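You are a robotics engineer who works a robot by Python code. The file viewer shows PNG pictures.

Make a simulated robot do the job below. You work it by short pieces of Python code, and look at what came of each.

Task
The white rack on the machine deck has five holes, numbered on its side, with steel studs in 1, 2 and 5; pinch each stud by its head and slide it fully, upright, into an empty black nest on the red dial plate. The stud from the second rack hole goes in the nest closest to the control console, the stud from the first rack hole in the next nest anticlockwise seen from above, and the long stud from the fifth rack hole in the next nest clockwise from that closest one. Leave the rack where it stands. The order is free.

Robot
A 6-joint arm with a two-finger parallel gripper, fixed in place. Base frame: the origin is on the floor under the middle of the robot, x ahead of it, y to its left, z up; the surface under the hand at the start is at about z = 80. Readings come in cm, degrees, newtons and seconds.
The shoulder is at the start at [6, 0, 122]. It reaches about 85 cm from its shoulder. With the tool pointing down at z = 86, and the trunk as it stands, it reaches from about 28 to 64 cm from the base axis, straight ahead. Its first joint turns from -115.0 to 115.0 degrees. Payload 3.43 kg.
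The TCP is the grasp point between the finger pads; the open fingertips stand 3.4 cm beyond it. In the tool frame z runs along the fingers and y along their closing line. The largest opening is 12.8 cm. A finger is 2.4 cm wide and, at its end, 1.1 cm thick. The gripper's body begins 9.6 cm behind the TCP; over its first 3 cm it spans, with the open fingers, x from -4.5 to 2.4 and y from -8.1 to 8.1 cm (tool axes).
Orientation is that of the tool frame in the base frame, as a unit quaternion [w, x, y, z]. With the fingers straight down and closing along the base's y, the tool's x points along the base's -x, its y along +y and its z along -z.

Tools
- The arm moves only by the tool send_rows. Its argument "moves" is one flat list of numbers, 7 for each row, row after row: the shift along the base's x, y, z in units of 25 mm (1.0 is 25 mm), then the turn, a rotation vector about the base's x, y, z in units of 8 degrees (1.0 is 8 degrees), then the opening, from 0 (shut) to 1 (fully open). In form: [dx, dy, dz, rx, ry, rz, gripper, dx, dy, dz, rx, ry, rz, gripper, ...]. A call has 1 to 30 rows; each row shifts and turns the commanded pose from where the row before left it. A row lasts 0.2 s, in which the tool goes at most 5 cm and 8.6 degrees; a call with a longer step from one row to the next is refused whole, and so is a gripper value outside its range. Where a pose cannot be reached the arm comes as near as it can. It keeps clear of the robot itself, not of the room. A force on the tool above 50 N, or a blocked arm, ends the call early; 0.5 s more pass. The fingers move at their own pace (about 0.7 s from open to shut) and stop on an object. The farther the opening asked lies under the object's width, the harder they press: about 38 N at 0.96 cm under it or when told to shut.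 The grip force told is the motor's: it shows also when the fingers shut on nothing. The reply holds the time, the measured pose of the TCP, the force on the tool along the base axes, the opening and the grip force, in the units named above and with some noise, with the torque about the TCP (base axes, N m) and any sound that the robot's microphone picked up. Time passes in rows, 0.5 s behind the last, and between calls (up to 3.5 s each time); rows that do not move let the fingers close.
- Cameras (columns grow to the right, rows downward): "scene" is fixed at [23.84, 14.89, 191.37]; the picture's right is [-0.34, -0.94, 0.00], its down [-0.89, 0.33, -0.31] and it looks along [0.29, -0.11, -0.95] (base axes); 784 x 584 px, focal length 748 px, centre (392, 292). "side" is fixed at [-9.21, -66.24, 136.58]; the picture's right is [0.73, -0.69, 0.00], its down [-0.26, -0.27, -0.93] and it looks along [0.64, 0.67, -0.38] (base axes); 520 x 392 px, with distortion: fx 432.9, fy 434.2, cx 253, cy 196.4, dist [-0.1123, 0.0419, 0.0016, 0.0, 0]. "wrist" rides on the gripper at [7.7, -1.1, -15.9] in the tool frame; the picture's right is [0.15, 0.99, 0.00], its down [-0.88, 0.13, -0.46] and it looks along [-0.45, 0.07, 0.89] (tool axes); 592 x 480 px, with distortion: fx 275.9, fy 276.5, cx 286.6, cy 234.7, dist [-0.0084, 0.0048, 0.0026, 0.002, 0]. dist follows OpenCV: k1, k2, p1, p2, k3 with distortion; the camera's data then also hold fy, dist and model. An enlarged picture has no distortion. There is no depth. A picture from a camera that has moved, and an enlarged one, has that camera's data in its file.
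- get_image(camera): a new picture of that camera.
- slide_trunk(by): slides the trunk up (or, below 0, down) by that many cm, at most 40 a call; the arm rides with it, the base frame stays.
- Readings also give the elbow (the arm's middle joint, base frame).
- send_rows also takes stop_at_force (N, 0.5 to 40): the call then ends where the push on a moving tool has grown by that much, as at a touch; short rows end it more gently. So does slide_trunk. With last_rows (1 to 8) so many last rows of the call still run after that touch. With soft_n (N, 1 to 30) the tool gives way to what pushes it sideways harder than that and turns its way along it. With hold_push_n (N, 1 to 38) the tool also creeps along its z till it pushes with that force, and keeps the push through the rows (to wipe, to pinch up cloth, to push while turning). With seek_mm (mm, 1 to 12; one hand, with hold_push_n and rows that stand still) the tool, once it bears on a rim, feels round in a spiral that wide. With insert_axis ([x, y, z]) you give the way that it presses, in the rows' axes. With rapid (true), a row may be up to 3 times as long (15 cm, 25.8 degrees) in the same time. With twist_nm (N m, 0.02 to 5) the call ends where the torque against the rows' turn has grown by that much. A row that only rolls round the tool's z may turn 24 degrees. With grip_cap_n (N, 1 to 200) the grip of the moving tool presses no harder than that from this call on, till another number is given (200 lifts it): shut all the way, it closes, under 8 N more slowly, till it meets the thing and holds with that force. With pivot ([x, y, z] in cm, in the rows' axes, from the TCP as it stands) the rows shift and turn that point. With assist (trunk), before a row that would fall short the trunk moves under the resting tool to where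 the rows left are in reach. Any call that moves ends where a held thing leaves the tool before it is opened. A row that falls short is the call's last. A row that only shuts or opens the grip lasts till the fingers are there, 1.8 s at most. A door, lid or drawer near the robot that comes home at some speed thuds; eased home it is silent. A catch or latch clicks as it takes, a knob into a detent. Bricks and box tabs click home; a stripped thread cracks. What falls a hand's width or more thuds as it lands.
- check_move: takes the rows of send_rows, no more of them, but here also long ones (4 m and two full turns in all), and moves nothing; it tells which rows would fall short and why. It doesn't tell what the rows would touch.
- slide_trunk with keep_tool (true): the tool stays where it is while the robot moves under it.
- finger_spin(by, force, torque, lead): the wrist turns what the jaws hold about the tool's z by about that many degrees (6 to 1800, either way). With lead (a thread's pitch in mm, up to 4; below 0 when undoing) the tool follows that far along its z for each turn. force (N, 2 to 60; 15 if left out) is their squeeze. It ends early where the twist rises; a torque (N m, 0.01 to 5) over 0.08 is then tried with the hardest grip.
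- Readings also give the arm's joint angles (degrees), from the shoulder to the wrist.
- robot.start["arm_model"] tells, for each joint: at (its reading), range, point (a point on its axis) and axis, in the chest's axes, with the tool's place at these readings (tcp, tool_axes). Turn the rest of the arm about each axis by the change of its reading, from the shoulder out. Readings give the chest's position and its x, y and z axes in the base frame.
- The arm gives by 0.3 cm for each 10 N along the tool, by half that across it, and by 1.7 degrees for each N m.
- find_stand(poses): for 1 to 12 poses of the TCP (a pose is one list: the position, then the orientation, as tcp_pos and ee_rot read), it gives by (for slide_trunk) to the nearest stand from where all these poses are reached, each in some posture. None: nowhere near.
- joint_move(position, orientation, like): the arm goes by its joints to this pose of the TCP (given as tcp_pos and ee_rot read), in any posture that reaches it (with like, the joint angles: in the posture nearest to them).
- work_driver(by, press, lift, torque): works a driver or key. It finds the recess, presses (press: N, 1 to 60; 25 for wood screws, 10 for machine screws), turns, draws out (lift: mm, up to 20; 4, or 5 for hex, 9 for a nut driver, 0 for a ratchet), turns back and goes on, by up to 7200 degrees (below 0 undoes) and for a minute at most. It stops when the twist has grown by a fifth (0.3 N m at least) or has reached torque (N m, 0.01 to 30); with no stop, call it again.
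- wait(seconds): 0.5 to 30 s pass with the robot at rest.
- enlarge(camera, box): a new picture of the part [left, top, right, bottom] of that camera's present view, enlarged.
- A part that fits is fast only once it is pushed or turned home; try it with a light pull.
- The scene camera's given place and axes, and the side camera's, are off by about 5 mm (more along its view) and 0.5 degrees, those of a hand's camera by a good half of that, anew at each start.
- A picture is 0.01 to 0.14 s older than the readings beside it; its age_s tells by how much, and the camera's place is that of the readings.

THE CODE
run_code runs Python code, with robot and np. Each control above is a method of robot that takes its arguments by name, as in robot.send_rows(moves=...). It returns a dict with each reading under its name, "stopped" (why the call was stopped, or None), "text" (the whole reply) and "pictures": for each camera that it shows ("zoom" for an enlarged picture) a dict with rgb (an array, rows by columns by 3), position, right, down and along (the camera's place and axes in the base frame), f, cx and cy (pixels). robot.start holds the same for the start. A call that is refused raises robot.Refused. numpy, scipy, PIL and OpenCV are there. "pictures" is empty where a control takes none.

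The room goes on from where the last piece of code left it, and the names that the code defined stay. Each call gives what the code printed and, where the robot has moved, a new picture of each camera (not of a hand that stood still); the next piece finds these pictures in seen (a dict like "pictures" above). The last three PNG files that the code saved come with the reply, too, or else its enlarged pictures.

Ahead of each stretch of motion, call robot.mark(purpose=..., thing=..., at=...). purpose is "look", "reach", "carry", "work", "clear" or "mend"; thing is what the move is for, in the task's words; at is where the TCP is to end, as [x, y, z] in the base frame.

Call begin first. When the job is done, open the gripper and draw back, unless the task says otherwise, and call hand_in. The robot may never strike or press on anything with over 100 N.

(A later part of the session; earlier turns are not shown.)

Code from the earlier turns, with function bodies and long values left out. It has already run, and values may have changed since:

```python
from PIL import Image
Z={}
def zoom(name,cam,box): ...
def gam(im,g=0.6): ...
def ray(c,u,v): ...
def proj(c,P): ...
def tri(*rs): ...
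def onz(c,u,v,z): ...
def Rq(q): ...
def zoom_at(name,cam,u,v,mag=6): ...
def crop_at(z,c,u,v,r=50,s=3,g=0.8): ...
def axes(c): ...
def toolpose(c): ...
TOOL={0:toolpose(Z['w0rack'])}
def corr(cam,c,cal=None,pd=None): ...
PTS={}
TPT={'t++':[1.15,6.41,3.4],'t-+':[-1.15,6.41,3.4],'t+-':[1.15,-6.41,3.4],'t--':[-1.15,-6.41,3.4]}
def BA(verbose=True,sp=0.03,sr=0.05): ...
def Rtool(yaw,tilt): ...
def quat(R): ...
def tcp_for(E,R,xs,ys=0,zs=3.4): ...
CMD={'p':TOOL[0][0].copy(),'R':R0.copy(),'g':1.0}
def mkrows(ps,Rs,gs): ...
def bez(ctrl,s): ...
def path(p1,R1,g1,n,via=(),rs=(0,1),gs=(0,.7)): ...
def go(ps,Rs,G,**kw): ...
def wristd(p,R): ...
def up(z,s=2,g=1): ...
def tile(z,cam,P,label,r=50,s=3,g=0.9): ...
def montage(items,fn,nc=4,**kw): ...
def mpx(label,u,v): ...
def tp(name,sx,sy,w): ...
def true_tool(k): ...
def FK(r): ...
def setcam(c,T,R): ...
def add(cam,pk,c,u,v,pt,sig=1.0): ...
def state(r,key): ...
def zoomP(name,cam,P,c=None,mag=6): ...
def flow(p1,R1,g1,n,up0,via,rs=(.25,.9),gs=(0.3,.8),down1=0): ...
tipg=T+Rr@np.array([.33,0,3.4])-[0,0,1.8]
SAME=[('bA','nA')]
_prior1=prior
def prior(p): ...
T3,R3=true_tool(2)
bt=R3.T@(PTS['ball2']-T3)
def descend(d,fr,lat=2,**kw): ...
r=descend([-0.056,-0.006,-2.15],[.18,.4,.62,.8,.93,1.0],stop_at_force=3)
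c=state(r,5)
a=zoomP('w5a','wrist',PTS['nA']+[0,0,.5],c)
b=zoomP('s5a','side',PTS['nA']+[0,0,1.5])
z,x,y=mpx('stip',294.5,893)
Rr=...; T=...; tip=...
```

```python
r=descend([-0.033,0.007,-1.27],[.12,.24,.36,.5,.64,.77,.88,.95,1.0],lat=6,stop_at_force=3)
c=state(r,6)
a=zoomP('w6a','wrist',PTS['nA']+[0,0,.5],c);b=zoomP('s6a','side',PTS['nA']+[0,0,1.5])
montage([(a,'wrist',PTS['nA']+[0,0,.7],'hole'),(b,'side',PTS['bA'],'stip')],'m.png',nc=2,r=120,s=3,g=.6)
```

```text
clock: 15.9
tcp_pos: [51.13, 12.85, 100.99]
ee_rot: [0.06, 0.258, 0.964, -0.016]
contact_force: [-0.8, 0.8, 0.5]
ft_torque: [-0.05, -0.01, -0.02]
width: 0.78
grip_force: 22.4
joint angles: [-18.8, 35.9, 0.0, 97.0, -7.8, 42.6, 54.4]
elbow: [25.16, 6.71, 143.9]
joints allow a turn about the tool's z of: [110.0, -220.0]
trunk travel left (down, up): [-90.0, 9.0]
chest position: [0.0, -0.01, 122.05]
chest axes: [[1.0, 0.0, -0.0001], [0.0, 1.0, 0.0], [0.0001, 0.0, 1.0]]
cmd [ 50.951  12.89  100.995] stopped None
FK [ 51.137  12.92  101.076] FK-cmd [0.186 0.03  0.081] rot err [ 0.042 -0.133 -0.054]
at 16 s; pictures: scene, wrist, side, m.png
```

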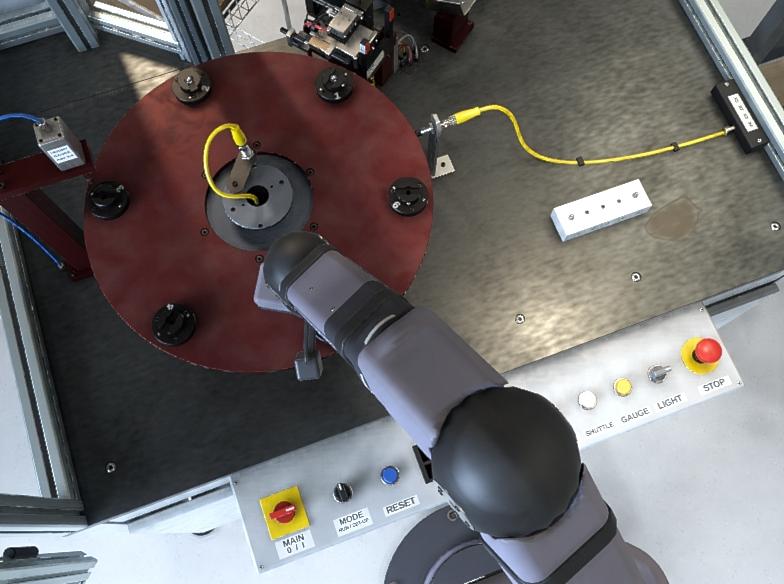

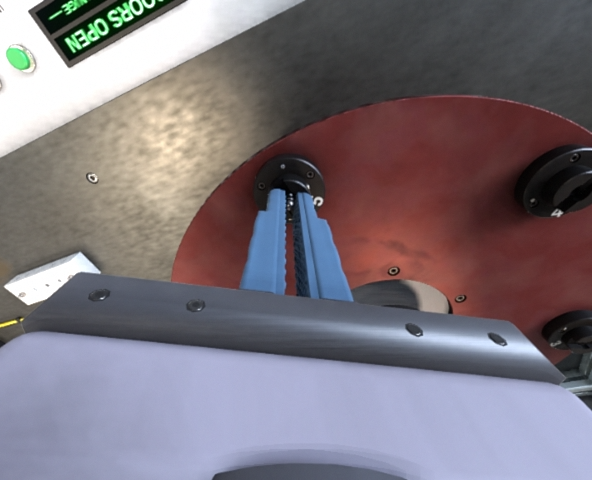

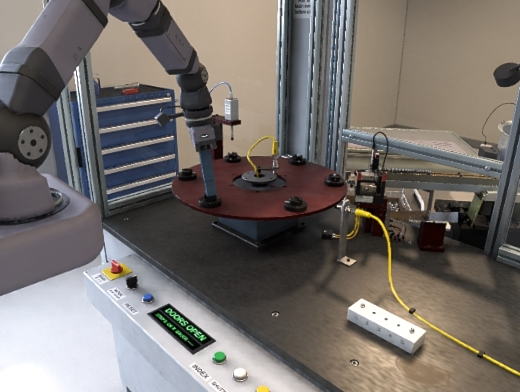

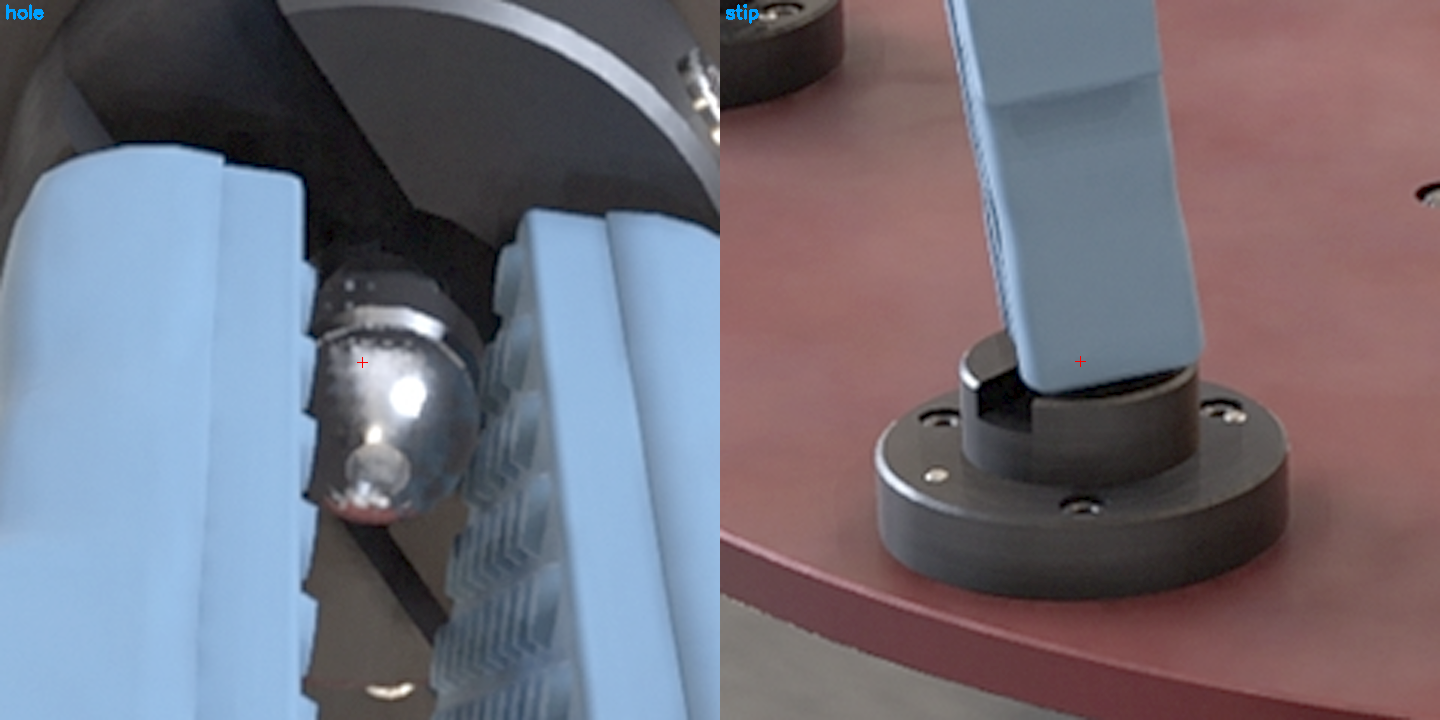

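```python
robot.mark(purpose='clear',thing='stud from the second rack hole',at=[float(x) for x in CMD['p']])
r=go([CMD['p']]*2,[CMD['R']]*2,[1.1/12.83,1.8/12.83])
c=state(r,7)
a=zoomP('w7a','wrist',PTS['nA']+[0,0,.5],c);b=zoomP('s7a','side',PTS['nA']+[0,0,1.5])
montage([(a,'wrist',PTS['nA']+[0,0,.54],'hole'),(b,'side',PTS['bA'],'stip')],'m.png',nc=2,r=120,s=3,g=.6)
```

```text
clock: 16.7
tcp_pos: [51.12, 12.85, 100.99]
ee_rot: [0.06, 0.258, 0.964, -0.016]
contact_force: [0.4, -0.4, -0.6]
mean force: [-0.15, 0.03, 0.01]
ft_torque: [-0.01, 0.02, -0.02]
width: 1.78
grip_force: 0.0
joint angles: [-18.8, 35.9, 0.0, 97.0, -7.8, 42.6, 54.4]
elbow: [25.16, 6.71, 143.9]
joints allow a turn about the tool's z of: [110.0, -220.0]
trunk travel left (down, up): [-90.0, 9.0]
chest position: [-0.01, -0.01, 122.05]
chest axes: [[1.0, 0.0, 0.0], [0.0, 1.0, 0.0], [0.0, 0.0, 1.0]]
cmd [ 50.951  12.89  100.995] stopped None
FK [ 51.129  12.92  101.081] FK-cmd [0.179 0.03  0.087] rot err [ 0.042 -0.139 -0.054]
at 17 s; pictures: scene, wrist, side, m.png
```

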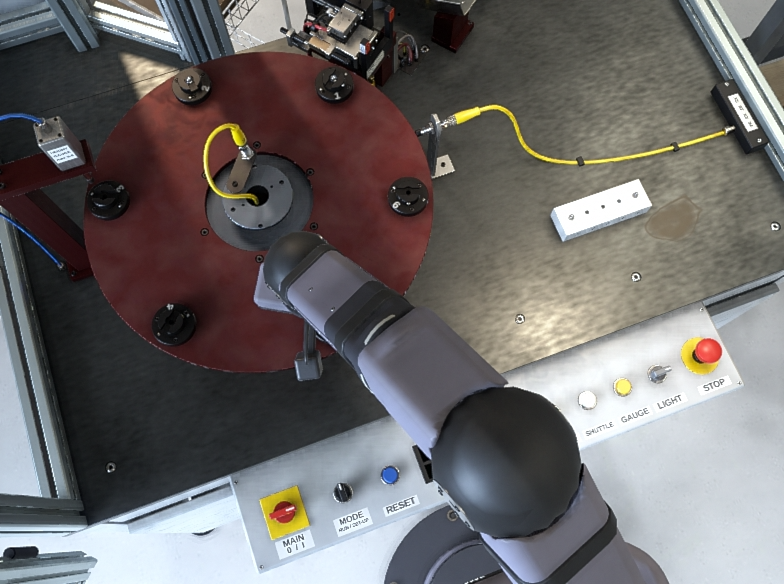

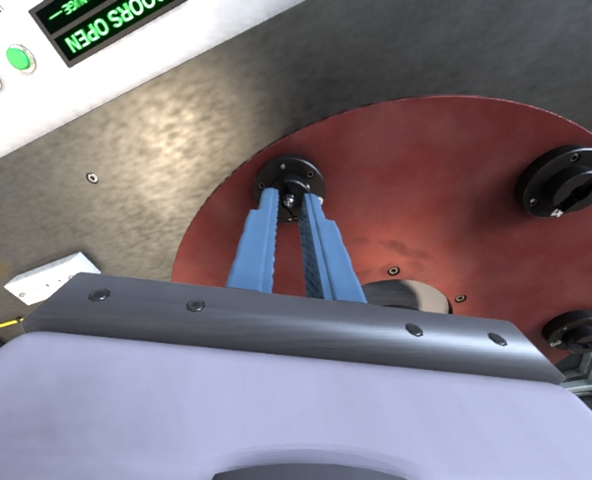

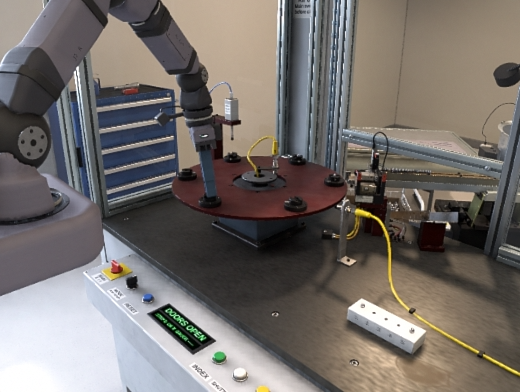

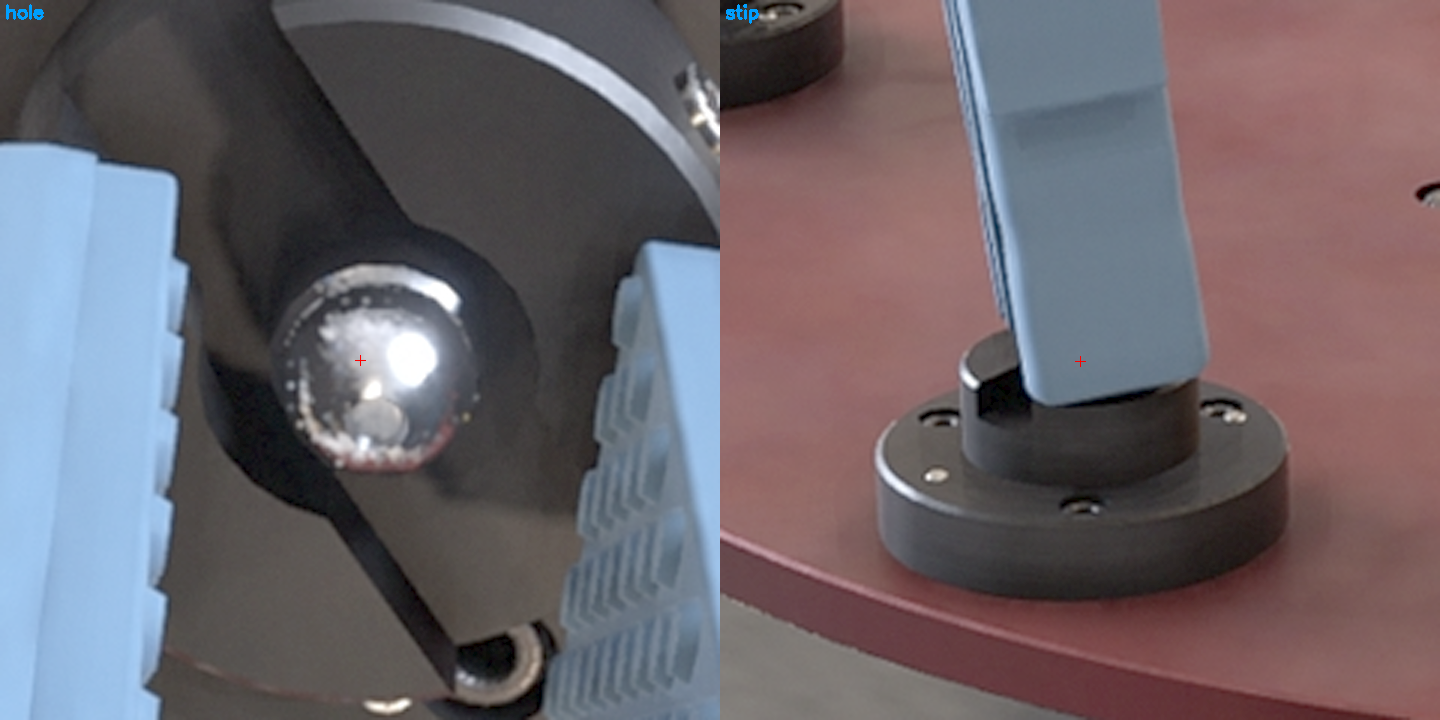

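```python
R=CMD['R'];print(PTS['ball1'],PTS['ball2'],PTS['ball5'])
off=np.array([57.764,-31.133])-PTS['ball2'][:2];print(off)
def rot2(v,a): a=np.radians(a);return np.array([[np.cos(a),-np.sin(a)],[np.sin(a),np.cos(a)]])@v
g1=np.r_[PTS['ball1'][:2]+rot2(off,10),86.32];print(g1)
p1=g1+[0,0,.15]
pl=flow(p1,R,1.8/12.83,24,1.2,[CMD['p']+[0,-2,7],p1+[0,0,22]],down1=2.5)
print(np.array(pl[0]),np.linalg.norm(np.diff(np.array(pl[0]),axis=0),axis=1).max())
ck=robot.check_move(moves=mkrows(*pl));print(ck['text'])
assert 'every row' in ck['text']
robot.mark(purpose='reach',thing='stud in the first rack hole',at=[float(x) for x in g1])
r=go(*pl)
c=state(r,8)
a=zoomP('w8a','wrist',PTS['ball1'],c);b=zoomP('s8a','side',PTS['nA']);d_=zoomP('c8a','scene',PTS['nA'])
montage([(a,'wrist',PTS['ball1'],'ball1'),(zoomP('w8h','wrist',PTS['h3'],c),'wrist',PTS['h3'],'h3'),(b,'side',PTS['nA']+[0,0,.54],'sA'),(d_,'scene',PTS['nA']+[0,0,.54],'cA')],'m.png',nc=2,r=120,s=2.5,g=.7)
```

```text
[ 57.865 -28.421  83.253] [ 57.848 -31.202  83.254] [ 57.857 -39.603  83.256]
[-0.084  0.069]
[ 57.77  -28.367  86.32 ]
[[ 50.951  12.89  101.032]
 [ 50.951  12.89  101.272]
 [ 50.951  12.89  101.87 ]
 [ 50.979  12.515 102.821]
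 [ 51.14   11.259 103.755]
 [ 51.43    9.306 104.533]
 [ 51.831   6.752 105.135]
 [ 52.329   3.676 105.535]
 [ 52.907   0.167 105.703]
 [ 53.548  -3.671 105.6  ]
 [ 54.23   -7.714 105.186]
 [ 54.927 -11.823 104.418]
 [ 55.612 -15.839 103.253]
 [ 56.254 -19.58  101.655]
 [ 56.815 -22.84   99.611]
 [ 57.256 -25.399  97.184]
 [ 57.552 -27.107  94.572]
 [ 57.708 -28.006  92.084]
 [ 57.764 -28.331  89.986]
 [ 57.77  -28.367  88.405]
 [ 57.77  -28.367  87.345]
 [ 57.77  -28.367  86.747]
 [ 57.77  -28.367  86.507]
 [ 57.77  -28.367  86.47 ]] 4.237894444932739
every row is in reach
clock: 21.8
tcp_pos: [57.95, -28.31, 86.43]
ee_rot: [0.06, 0.258, 0.964, -0.016]
contact_force: [-0.1, 0.4, -0.2]
ft_torque: [0.0, 0.02, 0.02]
width: 1.78
grip_force: 0.0
joint angles: [28.6, 74.7, 0.0, 51.5, -0.2, 46.7, 1.6]
elbow: [31.92, -14.24, 126.37]
joints allow a turn about the tool's z of: [170.0, -170.0]
trunk travel left (down, up): [-90.0, 9.0]
chest position: [-0.01, -0.01, 122.05]
chest axes: [[1.0, 0.0, 0.0], [0.0, 1.0, 0.0], [0.0, 0.0, 1.0]]
cmd [ 57.77  -28.367  86.47 ] stopped None
FK [ 57.923 -28.395  86.526] FK-cmd [ 0.153 -0.027  0.056] rot err [-0.019 -0.105 -0.069]
at 22 s; pictures: scene, wrist, side, m.png
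```

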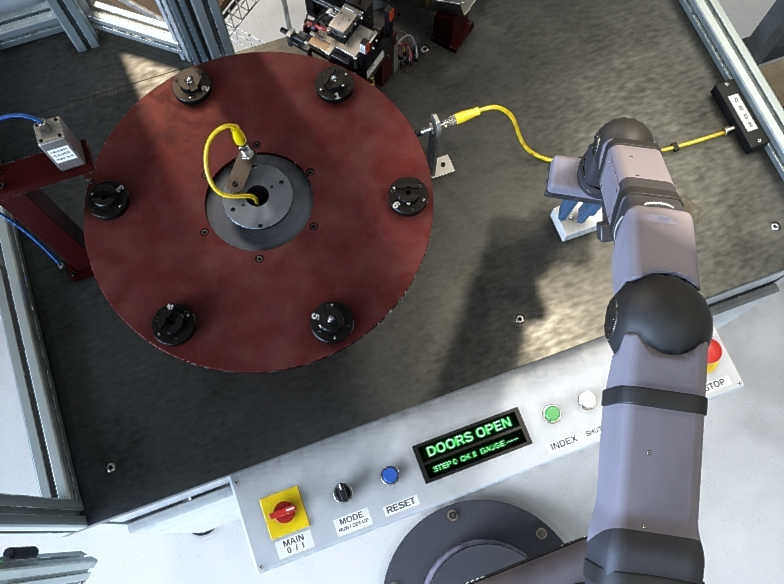

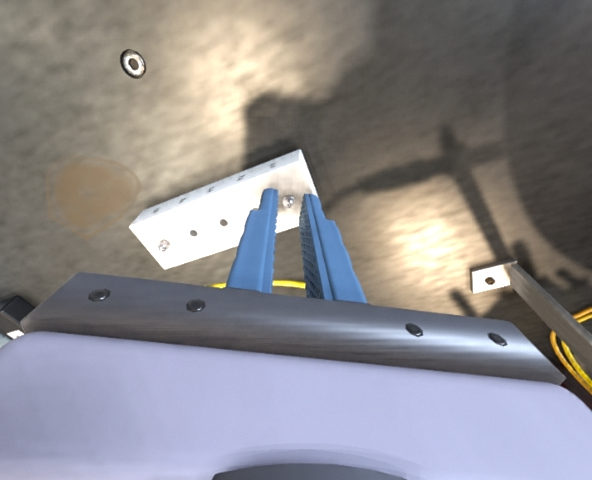

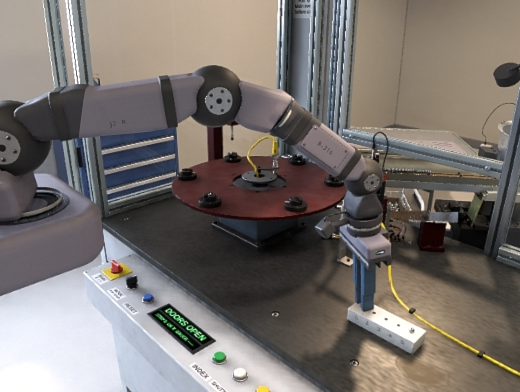

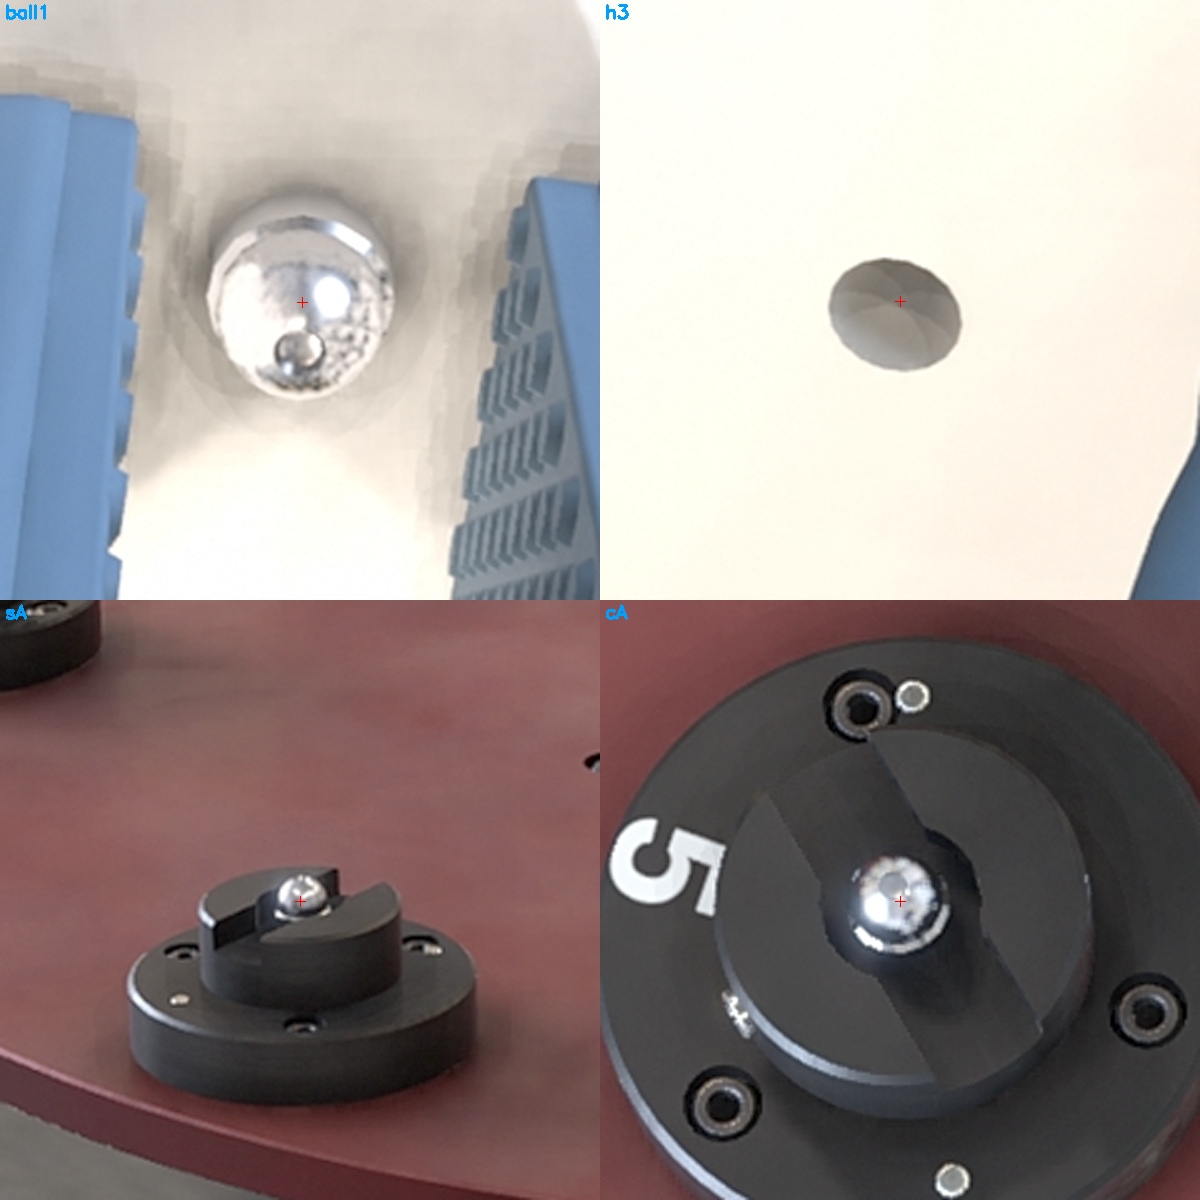

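```python
z,x,y=mpx('ball1',301,314);add('wrist',8,z,x,y,'ball1',2)
z,x,y=mpx('h3',895,314);add('wrist',8,z,x,y,'h3',1)
BA(False,sp=0.06,sr=0.08)
T,Rr=true_tool(8);bt=Rr.T@(PTS['ball1']-T);print(T,'ball in tool',bt, 'pose2',true_tool(2)[0],true_tool(2)[1].T@(PTS['ball2']-true_tool(2)[0]))
p1=CMD['p']+[0,0,-.16]+CMD['R'][:,1]*np.clip(bt[1],-.15,.15);R=CMD['R'];g=CMD['g']
r=go([p1]*6,[R]*6,[g,0,0,0,0,0],grip_cap_n=20)
c=state(r,9)
a=zoomP('w9a','wrist',PTS['ball1'],c)
montage([(a,'wrist',PTS['ball1'],'ball1')],'m.png',nc=1,r=120,s=3,g=.9)
```

```text
[ 57.898 -28.372  86.489] ball in tool [ 0.392 -0.056  3.201] pose2 [ 57.82  -31.114  86.372] [ 0.285 -0.049  3.095]
clock: 23.5
tcp_pos: [57.93, -28.48, 86.32]
ee_rot: [0.06, 0.258, 0.964, -0.016]
contact_force: [-0.1, -0.5, 2.1]
mean force: [0.31, 0.28, 2.26]
ft_torque: [0.04, 0.02, 0.0]
width: 0.77
grip_force: 21.1
joint angles: [28.7, 75.0, 0.0, 51.2, -0.2, 46.7, 1.5]
elbow: [31.89, -14.05, 126.28]
joints allow a turn about the tool's z of: [170.0, -170.0]
trunk travel left (down, up): [-90.0, 9.0]
chest position: [-0.03, 0.01, 122.05]
chest axes: [[1.0, 0.0, 0.0002], [0.0, 1.0, -0.0002], [-0.0002, 0.0002, 1.0]]
cmd [ 57.742 -28.416  86.31 ] stopped None
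FK [ 57.881 -28.483  86.388] FK-cmd [ 0.139 -0.067  0.078] rot err [-0.041 -0.11  -0.07 ]
at 24 s; pictures: scene, wrist, side, m.png
```

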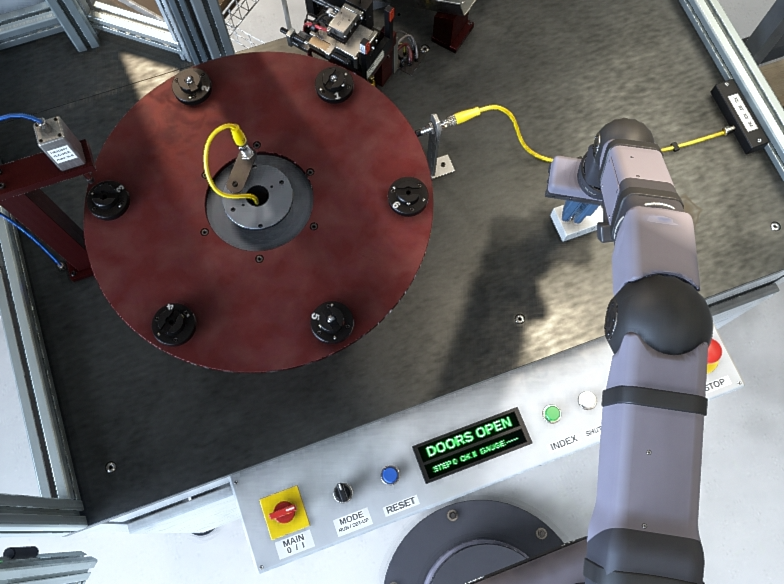

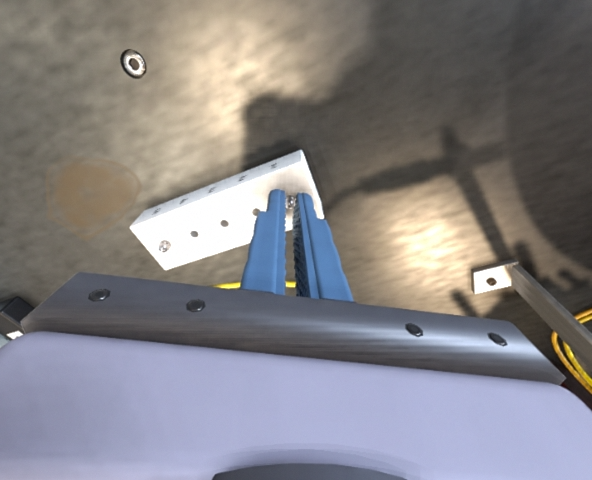

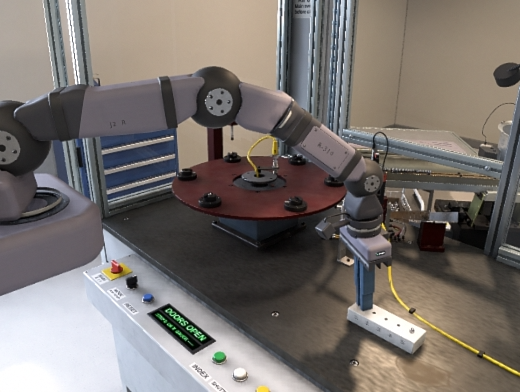

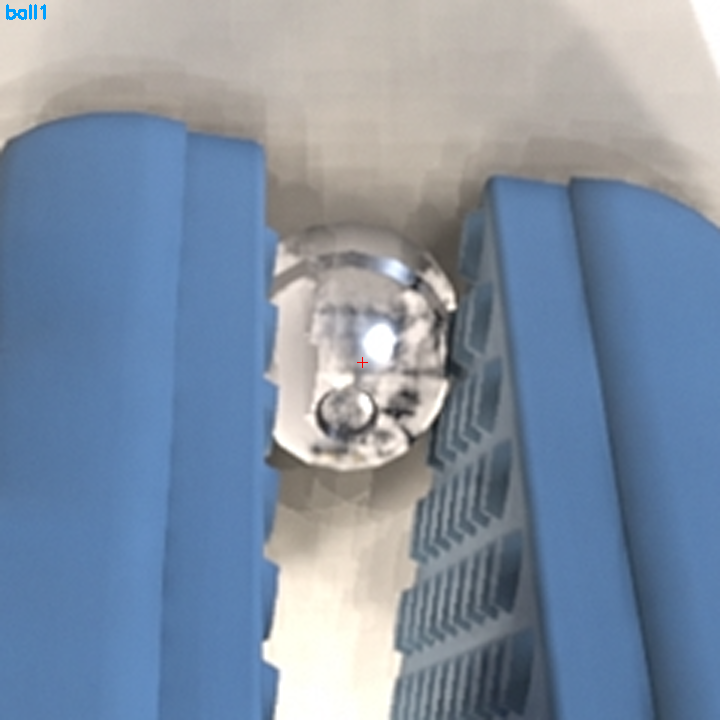

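```python
R=CMD['R'];print(PTS['nB'])
pB=np.r_[PTS['nB'][:2]+[-.075,.012],102.85]
pl=flow(pB,R,0,22,3.0,[CMD['p']+[0,0,21],pB+[-.5,-2,5]],down1=.6)
print(np.array(pl[0]),np.linalg.norm(np.diff(np.array(pl[0]),axis=0),axis=1).max())
ck=robot.check_move(moves=mkrows(*pl));print(ck['text'])
assert 'every row' in ck['text']
robot.mark(purpose='carry',thing='stud from the first rack hole to the next nest anticlockwise',at=[float(x) for x in pB-[0,0,1.85]])
r=go(*pl)
c=state(r,10)
T,Rr=TOOL[10];TPT['tipB']=TPT['tipA']+[.09,0,0];PTS['bB']=PTS['nB']+[0,0,.48]
a=zoomP('w10a','wrist',PTS['nB']+[0,0,.5],c);b=zoomP('s10a','side',PTS['nB']+[0,0,1.5])
montage([(a,'wrist',PTS['nB'],'hole'),(zoomP('w10p','wrist',PTS['pB'],c),'wrist',PTS['pB'],'pB'),(b,'side',T+Rr@TPT['tipB'],'stip'),(zoomP('c10','scene',PTS['nB']),'scene',T+Rr@TPT['tipB'],'ctip')],'m.png',nc=2,r=60,s=5,g=.6)
Image.fromarray(up(a,2,.7)).save('a.png')
```

```text
[64.803 -3.155 96.882]
[[ 57.742 -28.416  86.345]
 [ 57.742 -28.416  86.569]
 [ 57.742 -28.416  87.12 ]
 [ 57.742 -28.416  88.089]
 [ 57.743 -28.415  89.52 ]
 [ 57.774 -28.304  91.414]
 [ 57.888 -27.894  93.712]
 [ 58.137 -26.998  96.269]
 [ 58.563 -25.468  98.846]
 [ 59.169 -23.291 101.172]
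 [ 59.913 -20.614 103.048]
 [ 60.735 -17.657 104.405]
 [ 61.571 -14.641 105.262]
 [ 62.373 -11.747 105.679]
 [ 63.098  -9.123 105.724]
 [ 63.715  -6.883 105.468]
 [ 64.199  -5.117 104.975]
 [ 64.53   -3.893 104.322]
 [ 64.703  -3.241 103.634]
 [ 64.728  -3.143 103.109]
 [ 64.728  -3.143 102.885]
 [ 64.728  -3.143 102.85 ]] 3.3548916136782934
every row is in reach
clock: 28.0
tcp_pos: [64.86, -3.13, 102.89]
ee_rot: [0.06, 0.258, 0.964, -0.016]
contact_force: [0.4, 0.0, 0.8]
ft_torque: [-0.04, 0.02, 0.02]
width: 0.77
grip_force: 20.6
joint angles: [1.6, 56.5, 0.0, 54.6, -3.8, 62.7, 30.0]
elbow: [32.91, -0.72, 135.32]
joints allow a turn about the tool's z of: [140.0, -200.0]
trunk travel left (down, up): [-90.0, 9.0]
chest position: [0.0, -0.01, 122.05]
chest axes: [[1.0, 0.0, -0.0001], [0.0, 1.0, 0.0], [0.0001, 0.0, 1.0]]
cmd [ 64.728  -3.143 102.85 ] stopped None
FK [ 64.884  -3.132 102.959] FK-cmd [0.157 0.011 0.109] rot err [-0.051 -0.081 -0.038]
at 28 s; pictures: scene, wrist, side, m.png, a.png
```

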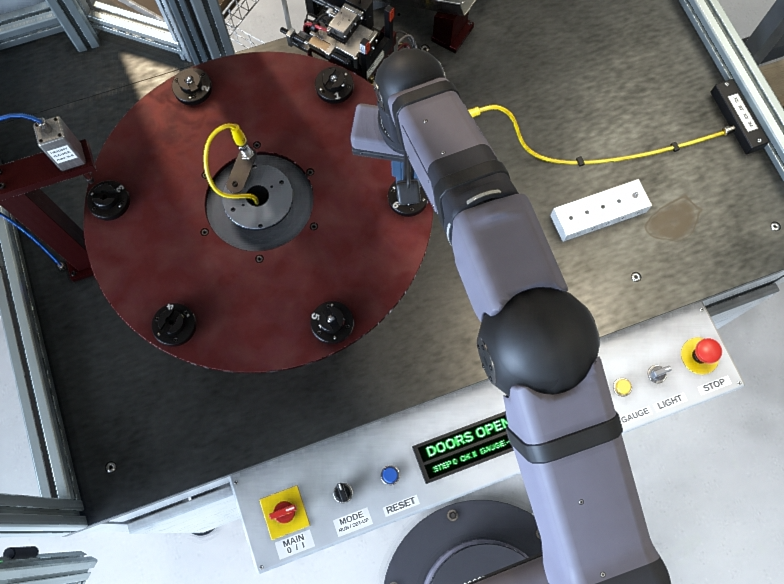

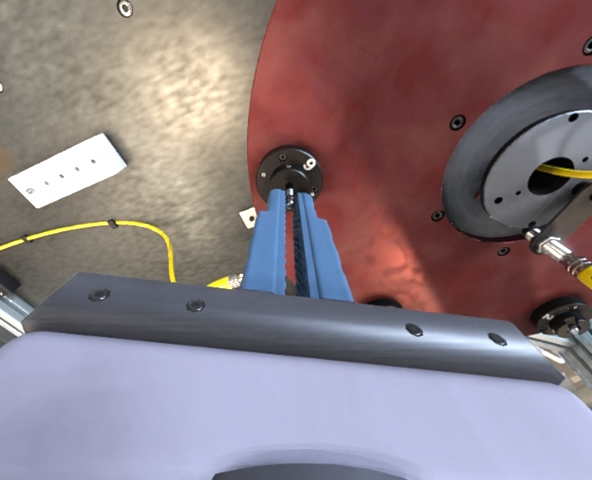

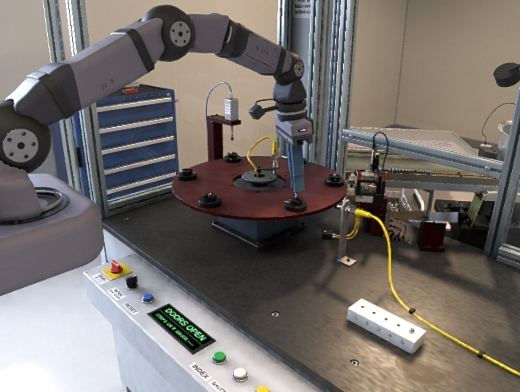

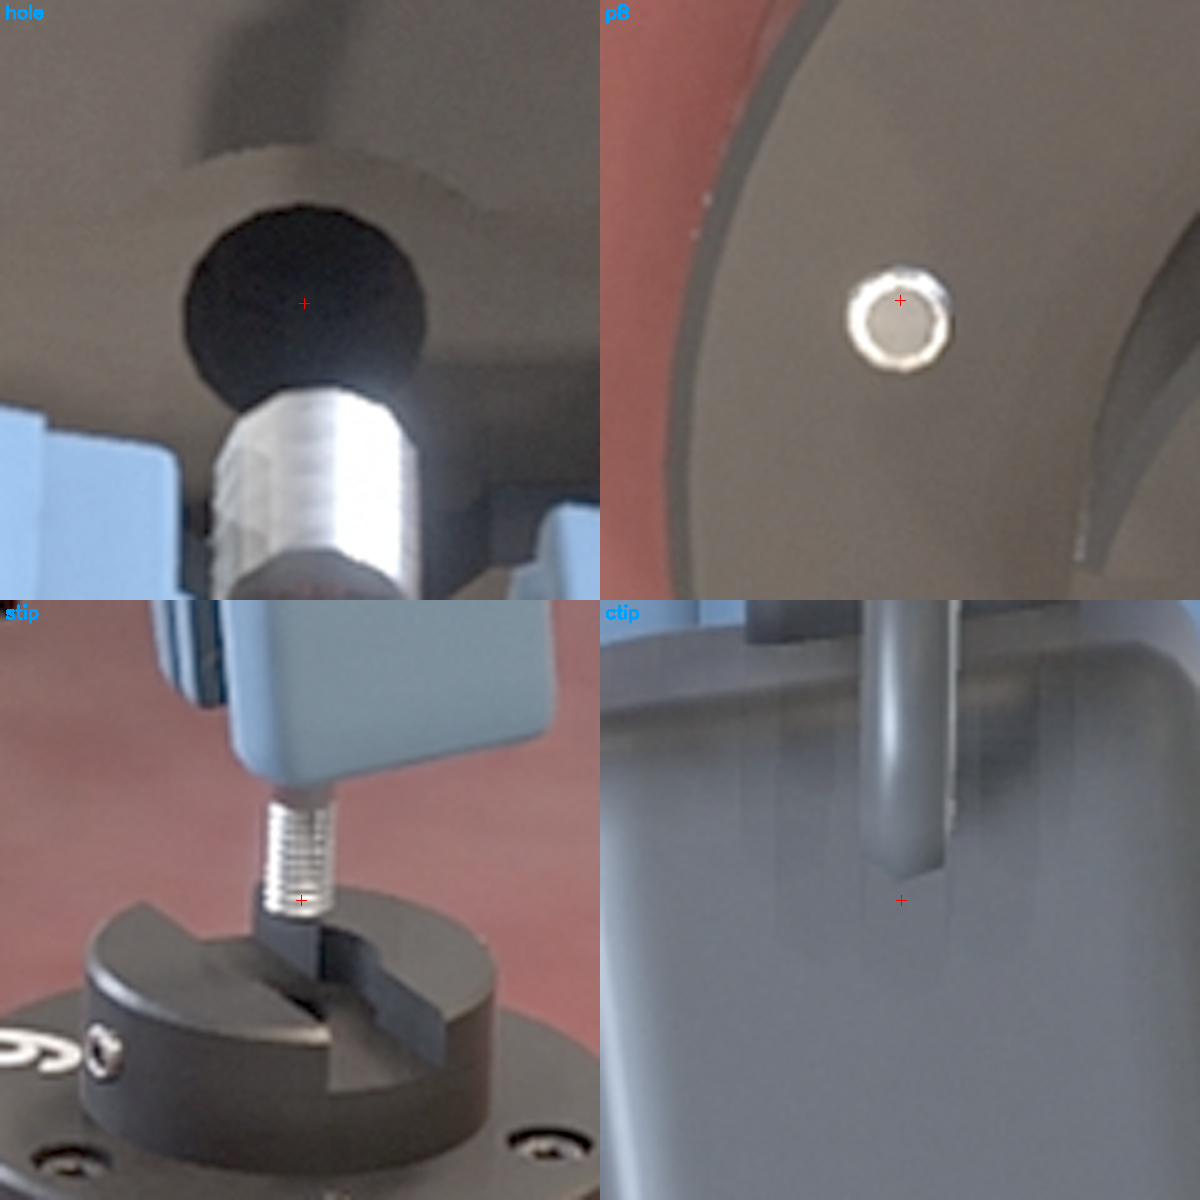

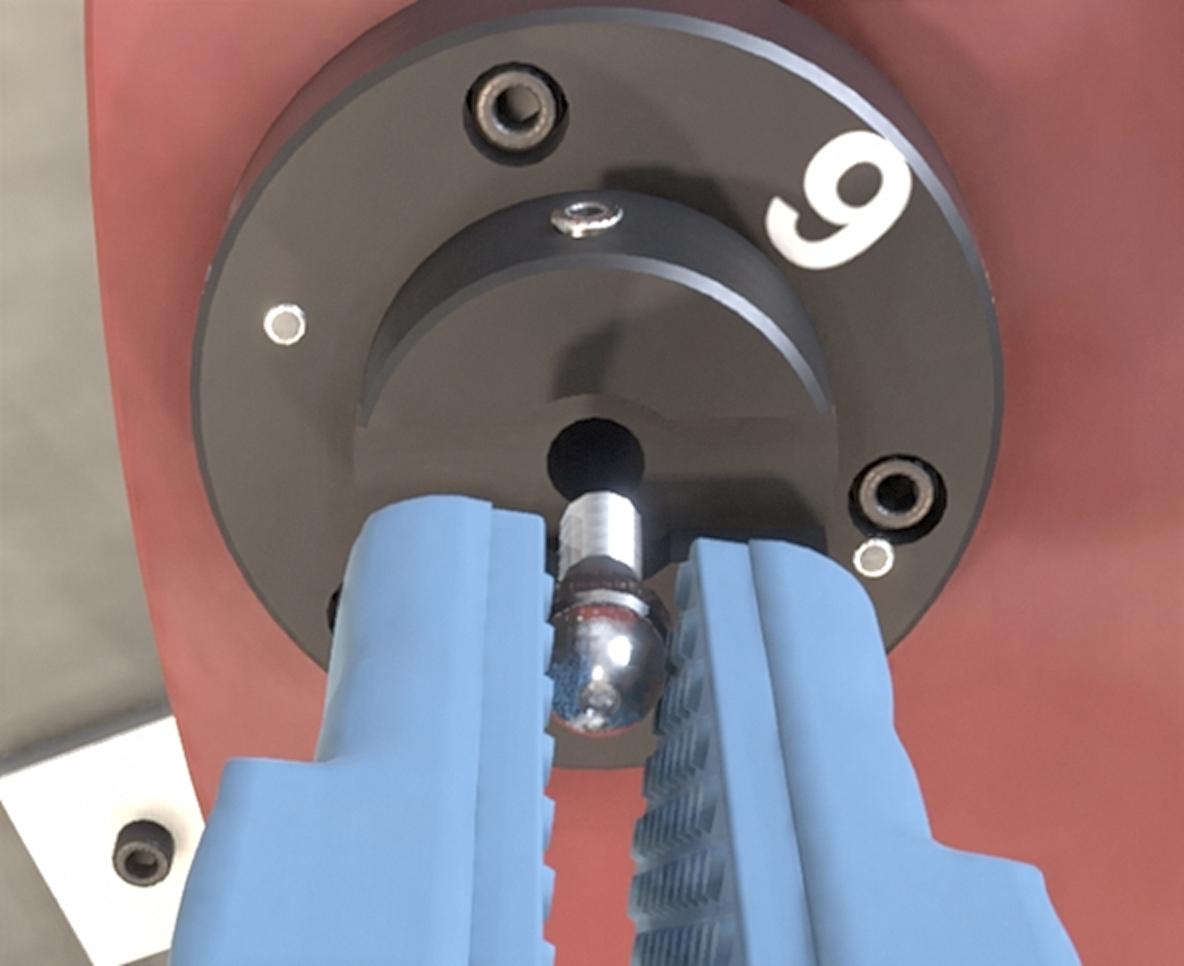

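```python
z,x,y=mpx('hole',305,315);add('wrist',10,z,x,y,'nB',.7)
z,x,y=mpx('hole',317,475);add('wrist',10,z,x,y,'tipB',1)
z,x,y=mpx('pB',900,319);add('wrist',10,z,x,y,'pB',.7)
z,x,y=mpx('stip',298,906);add('side',10,z,x,y,'tipB',.5)
z,x,y=mpx('stip',290.5,965);add('side',None,z,x,y,'bB',.5)
add('wrist',10,Z['w10a'],142/2,859/2,'plate',2)
SAME.append(('bB','nB'))
BA(False,sp=0.06,sr=0.08)
T,Rr=true_tool(10);tip=T+Rr@TPT['tipB'];print(T,TPT['tipB'],'tip',tip,'hole',PTS['nB'],'diff',PTS['nB']-tip,'boss',PTS['bB'])
```

```text
[ 64.854  -3.119 102.951] [ 0.626 -0.008  5.115] tip [64.86  -3.132 97.798] hole [64.801 -3.148 96.892] diff [-0.059 -0.017 -0.906] boss [64.801 -3.148 97.31 ]
at 28 s; pictures: none, as the robot has not moved
```

```python
r=descend([-0.07,-0.02,-1.87],[.13,.27,.39,.48,.56,.66,.77,.87,.95,1.0],lat=4,stop_at_force=3)
c=state(r,11)
a=zoomP('w11a','wrist',PTS['nB']+[0,0,.5],c);b=zoomP('s11a','side',PTS['nB']+[0,0,1.5])
montage([(a,'wrist',PTS['nB']+[0,0,.7],'hole'),(b,'side',PTS['bB'],'stip')],'m.png',nc=2,r=120,s=3,g=.6)
```

```text
clock: 30.3
tcp_pos: [64.83, -3.15, 101.07]
ee_rot: [0.06, 0.258, 0.964, -0.016]
contact_force: [0.0, 0.5, -0.8]
ft_torque: [-0.03, 0.0, 0.0]
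width: 0.77
grip_force: 21.0
joint angles: [1.7, 57.6, 0.0, 56.1, -3.8, 60.1, 30.1]
elbow: [33.16, -0.29, 134.79]
joints allow a turn about the tool's z of: [140.0, -200.0]
trunk travel left (down, up): [-90.0, 9.0]
chest position: [-0.01, -0.01, 122.05]
chest axes: [[1.0, 0.0, 0.0], [0.0, 1.0, 0.0], [0.0, 0.0, 1.0]]
cmd [ 64.658  -3.163 100.98 ] stopped None
FK [ 64.75   -3.195 101.117] FK-cmd [ 0.092 -0.032  0.137] rot err [ 0.026 -0.089 -0.078]
at 30 s; pictures: scene, wrist, side, m.png
```

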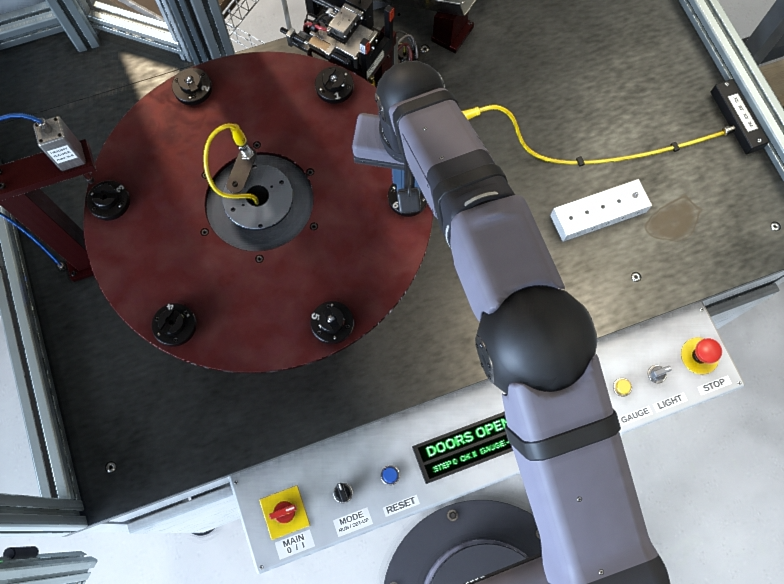

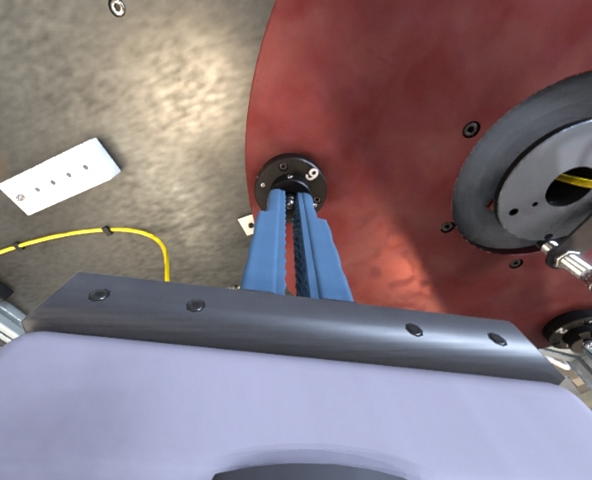

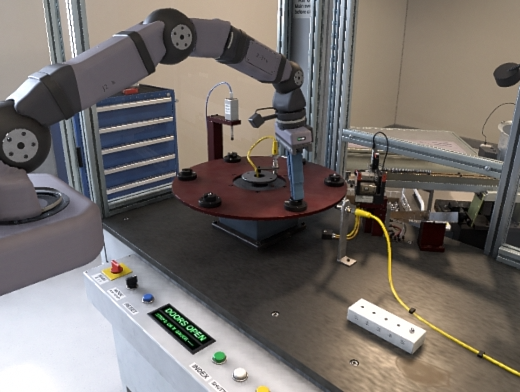

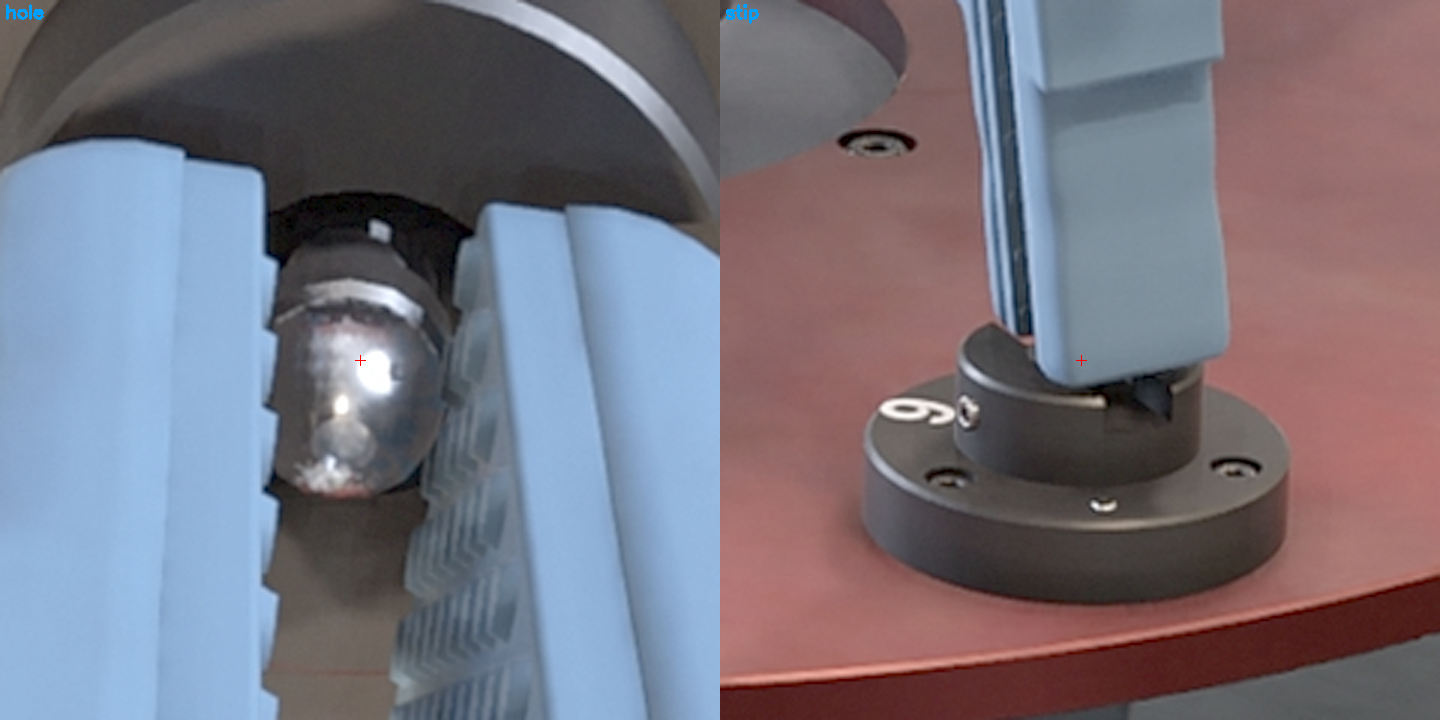

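```python
robot.mark(purpose='clear',thing='stud from the first rack hole',at=[float(x) for x in CMD['p']])
r=go([CMD['p']]*2,[CMD['R']]*2,[1.1/12.83,1.8/12.83])
c=state(r,12)
a=zoomP('w12a','wrist',PTS['nB']+[0,0,.5],c);b=zoomP('s12a','side',PTS['nB']+[0,0,1.5])
montage([(a,'wrist',PTS['nB']+[0,0,.54],'hole'),(b,'side',PTS['bB'],'stip')],'m.png',nc=2,r=120,s=3,g=.6)
# options for the far stud
for t in (13,14,15,16,17):
  for yaw in (-37,):
    R=Rtool(yaw,t);p=tcp_for([57.857,-39.603,82.72+.12+.5*np.sin(np.radians(t))],R,.67)
    print(t,p,round(wristd(p,R),2),robot.check_move(moves=mkrows([p],[R],[.2]))['text'])
for yaw in (32,15,0,-10):
    R=Rtool(yaw,15);p=tcp_for([58.05,32.65,101],R,.67)
    print('F',yaw,round(wristd(p,R),2),robot.check_move(moves=mkrows([p],[R],[.2]))['text'])
```

```text
clock: 31.1
tcp_pos: [64.84, -3.12, 101.06]
ee_rot: [0.06, 0.258, 0.964, -0.016]
contact_force: [-0.6, 0.2, 0.9]
mean force: [-0.23, 0.0, 0.11]
ft_torque: [0.01, 0.0, 0.02]
width: 1.77
grip_force: 0.0
joint angles: [1.6, 57.7, 0.0, 56.0, -3.8, 60.1, 30.1]
elbow: [33.16, -0.29, 134.79]
joints allow a turn about the tool's z of: [140.0, -200.0]
trunk travel left (down, up): [-90.0, 9.0]
chest position: [-0.01, -0.01, 122.05]
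chest axes: [[1.0, 0.0, 0.0], [0.0, 1.0, 0.0], [0.0, 0.0, 1.0]]
cmd [ 64.658  -3.163 100.98 ] stopped None
FK [ 64.778  -3.093 101.07 ] FK-cmd [0.12 0.07 0.09] rot err [ 0.026 -0.089  0.022]
13 [ 57.768 -39.536  86.416] 60.53 every row is in reach
14 [ 57.719 -39.499  86.422] 60.07 every row is in reach
15 [ 57.671 -39.463  86.427] 59.62 every row is in reach
16 [ 57.623 -39.427  86.431] 59.17 every row is in reach
17 [ 57.575 -39.39   86.434] 58.72 every row is in reach
F 32 55.12 every row is in reach
F 15 55.45 every row is in reach
F 0 56.25 every row is in reach
F -10 57.02 every row is in reach
at 31 s; pictures: scene, wrist, side, m.png
```

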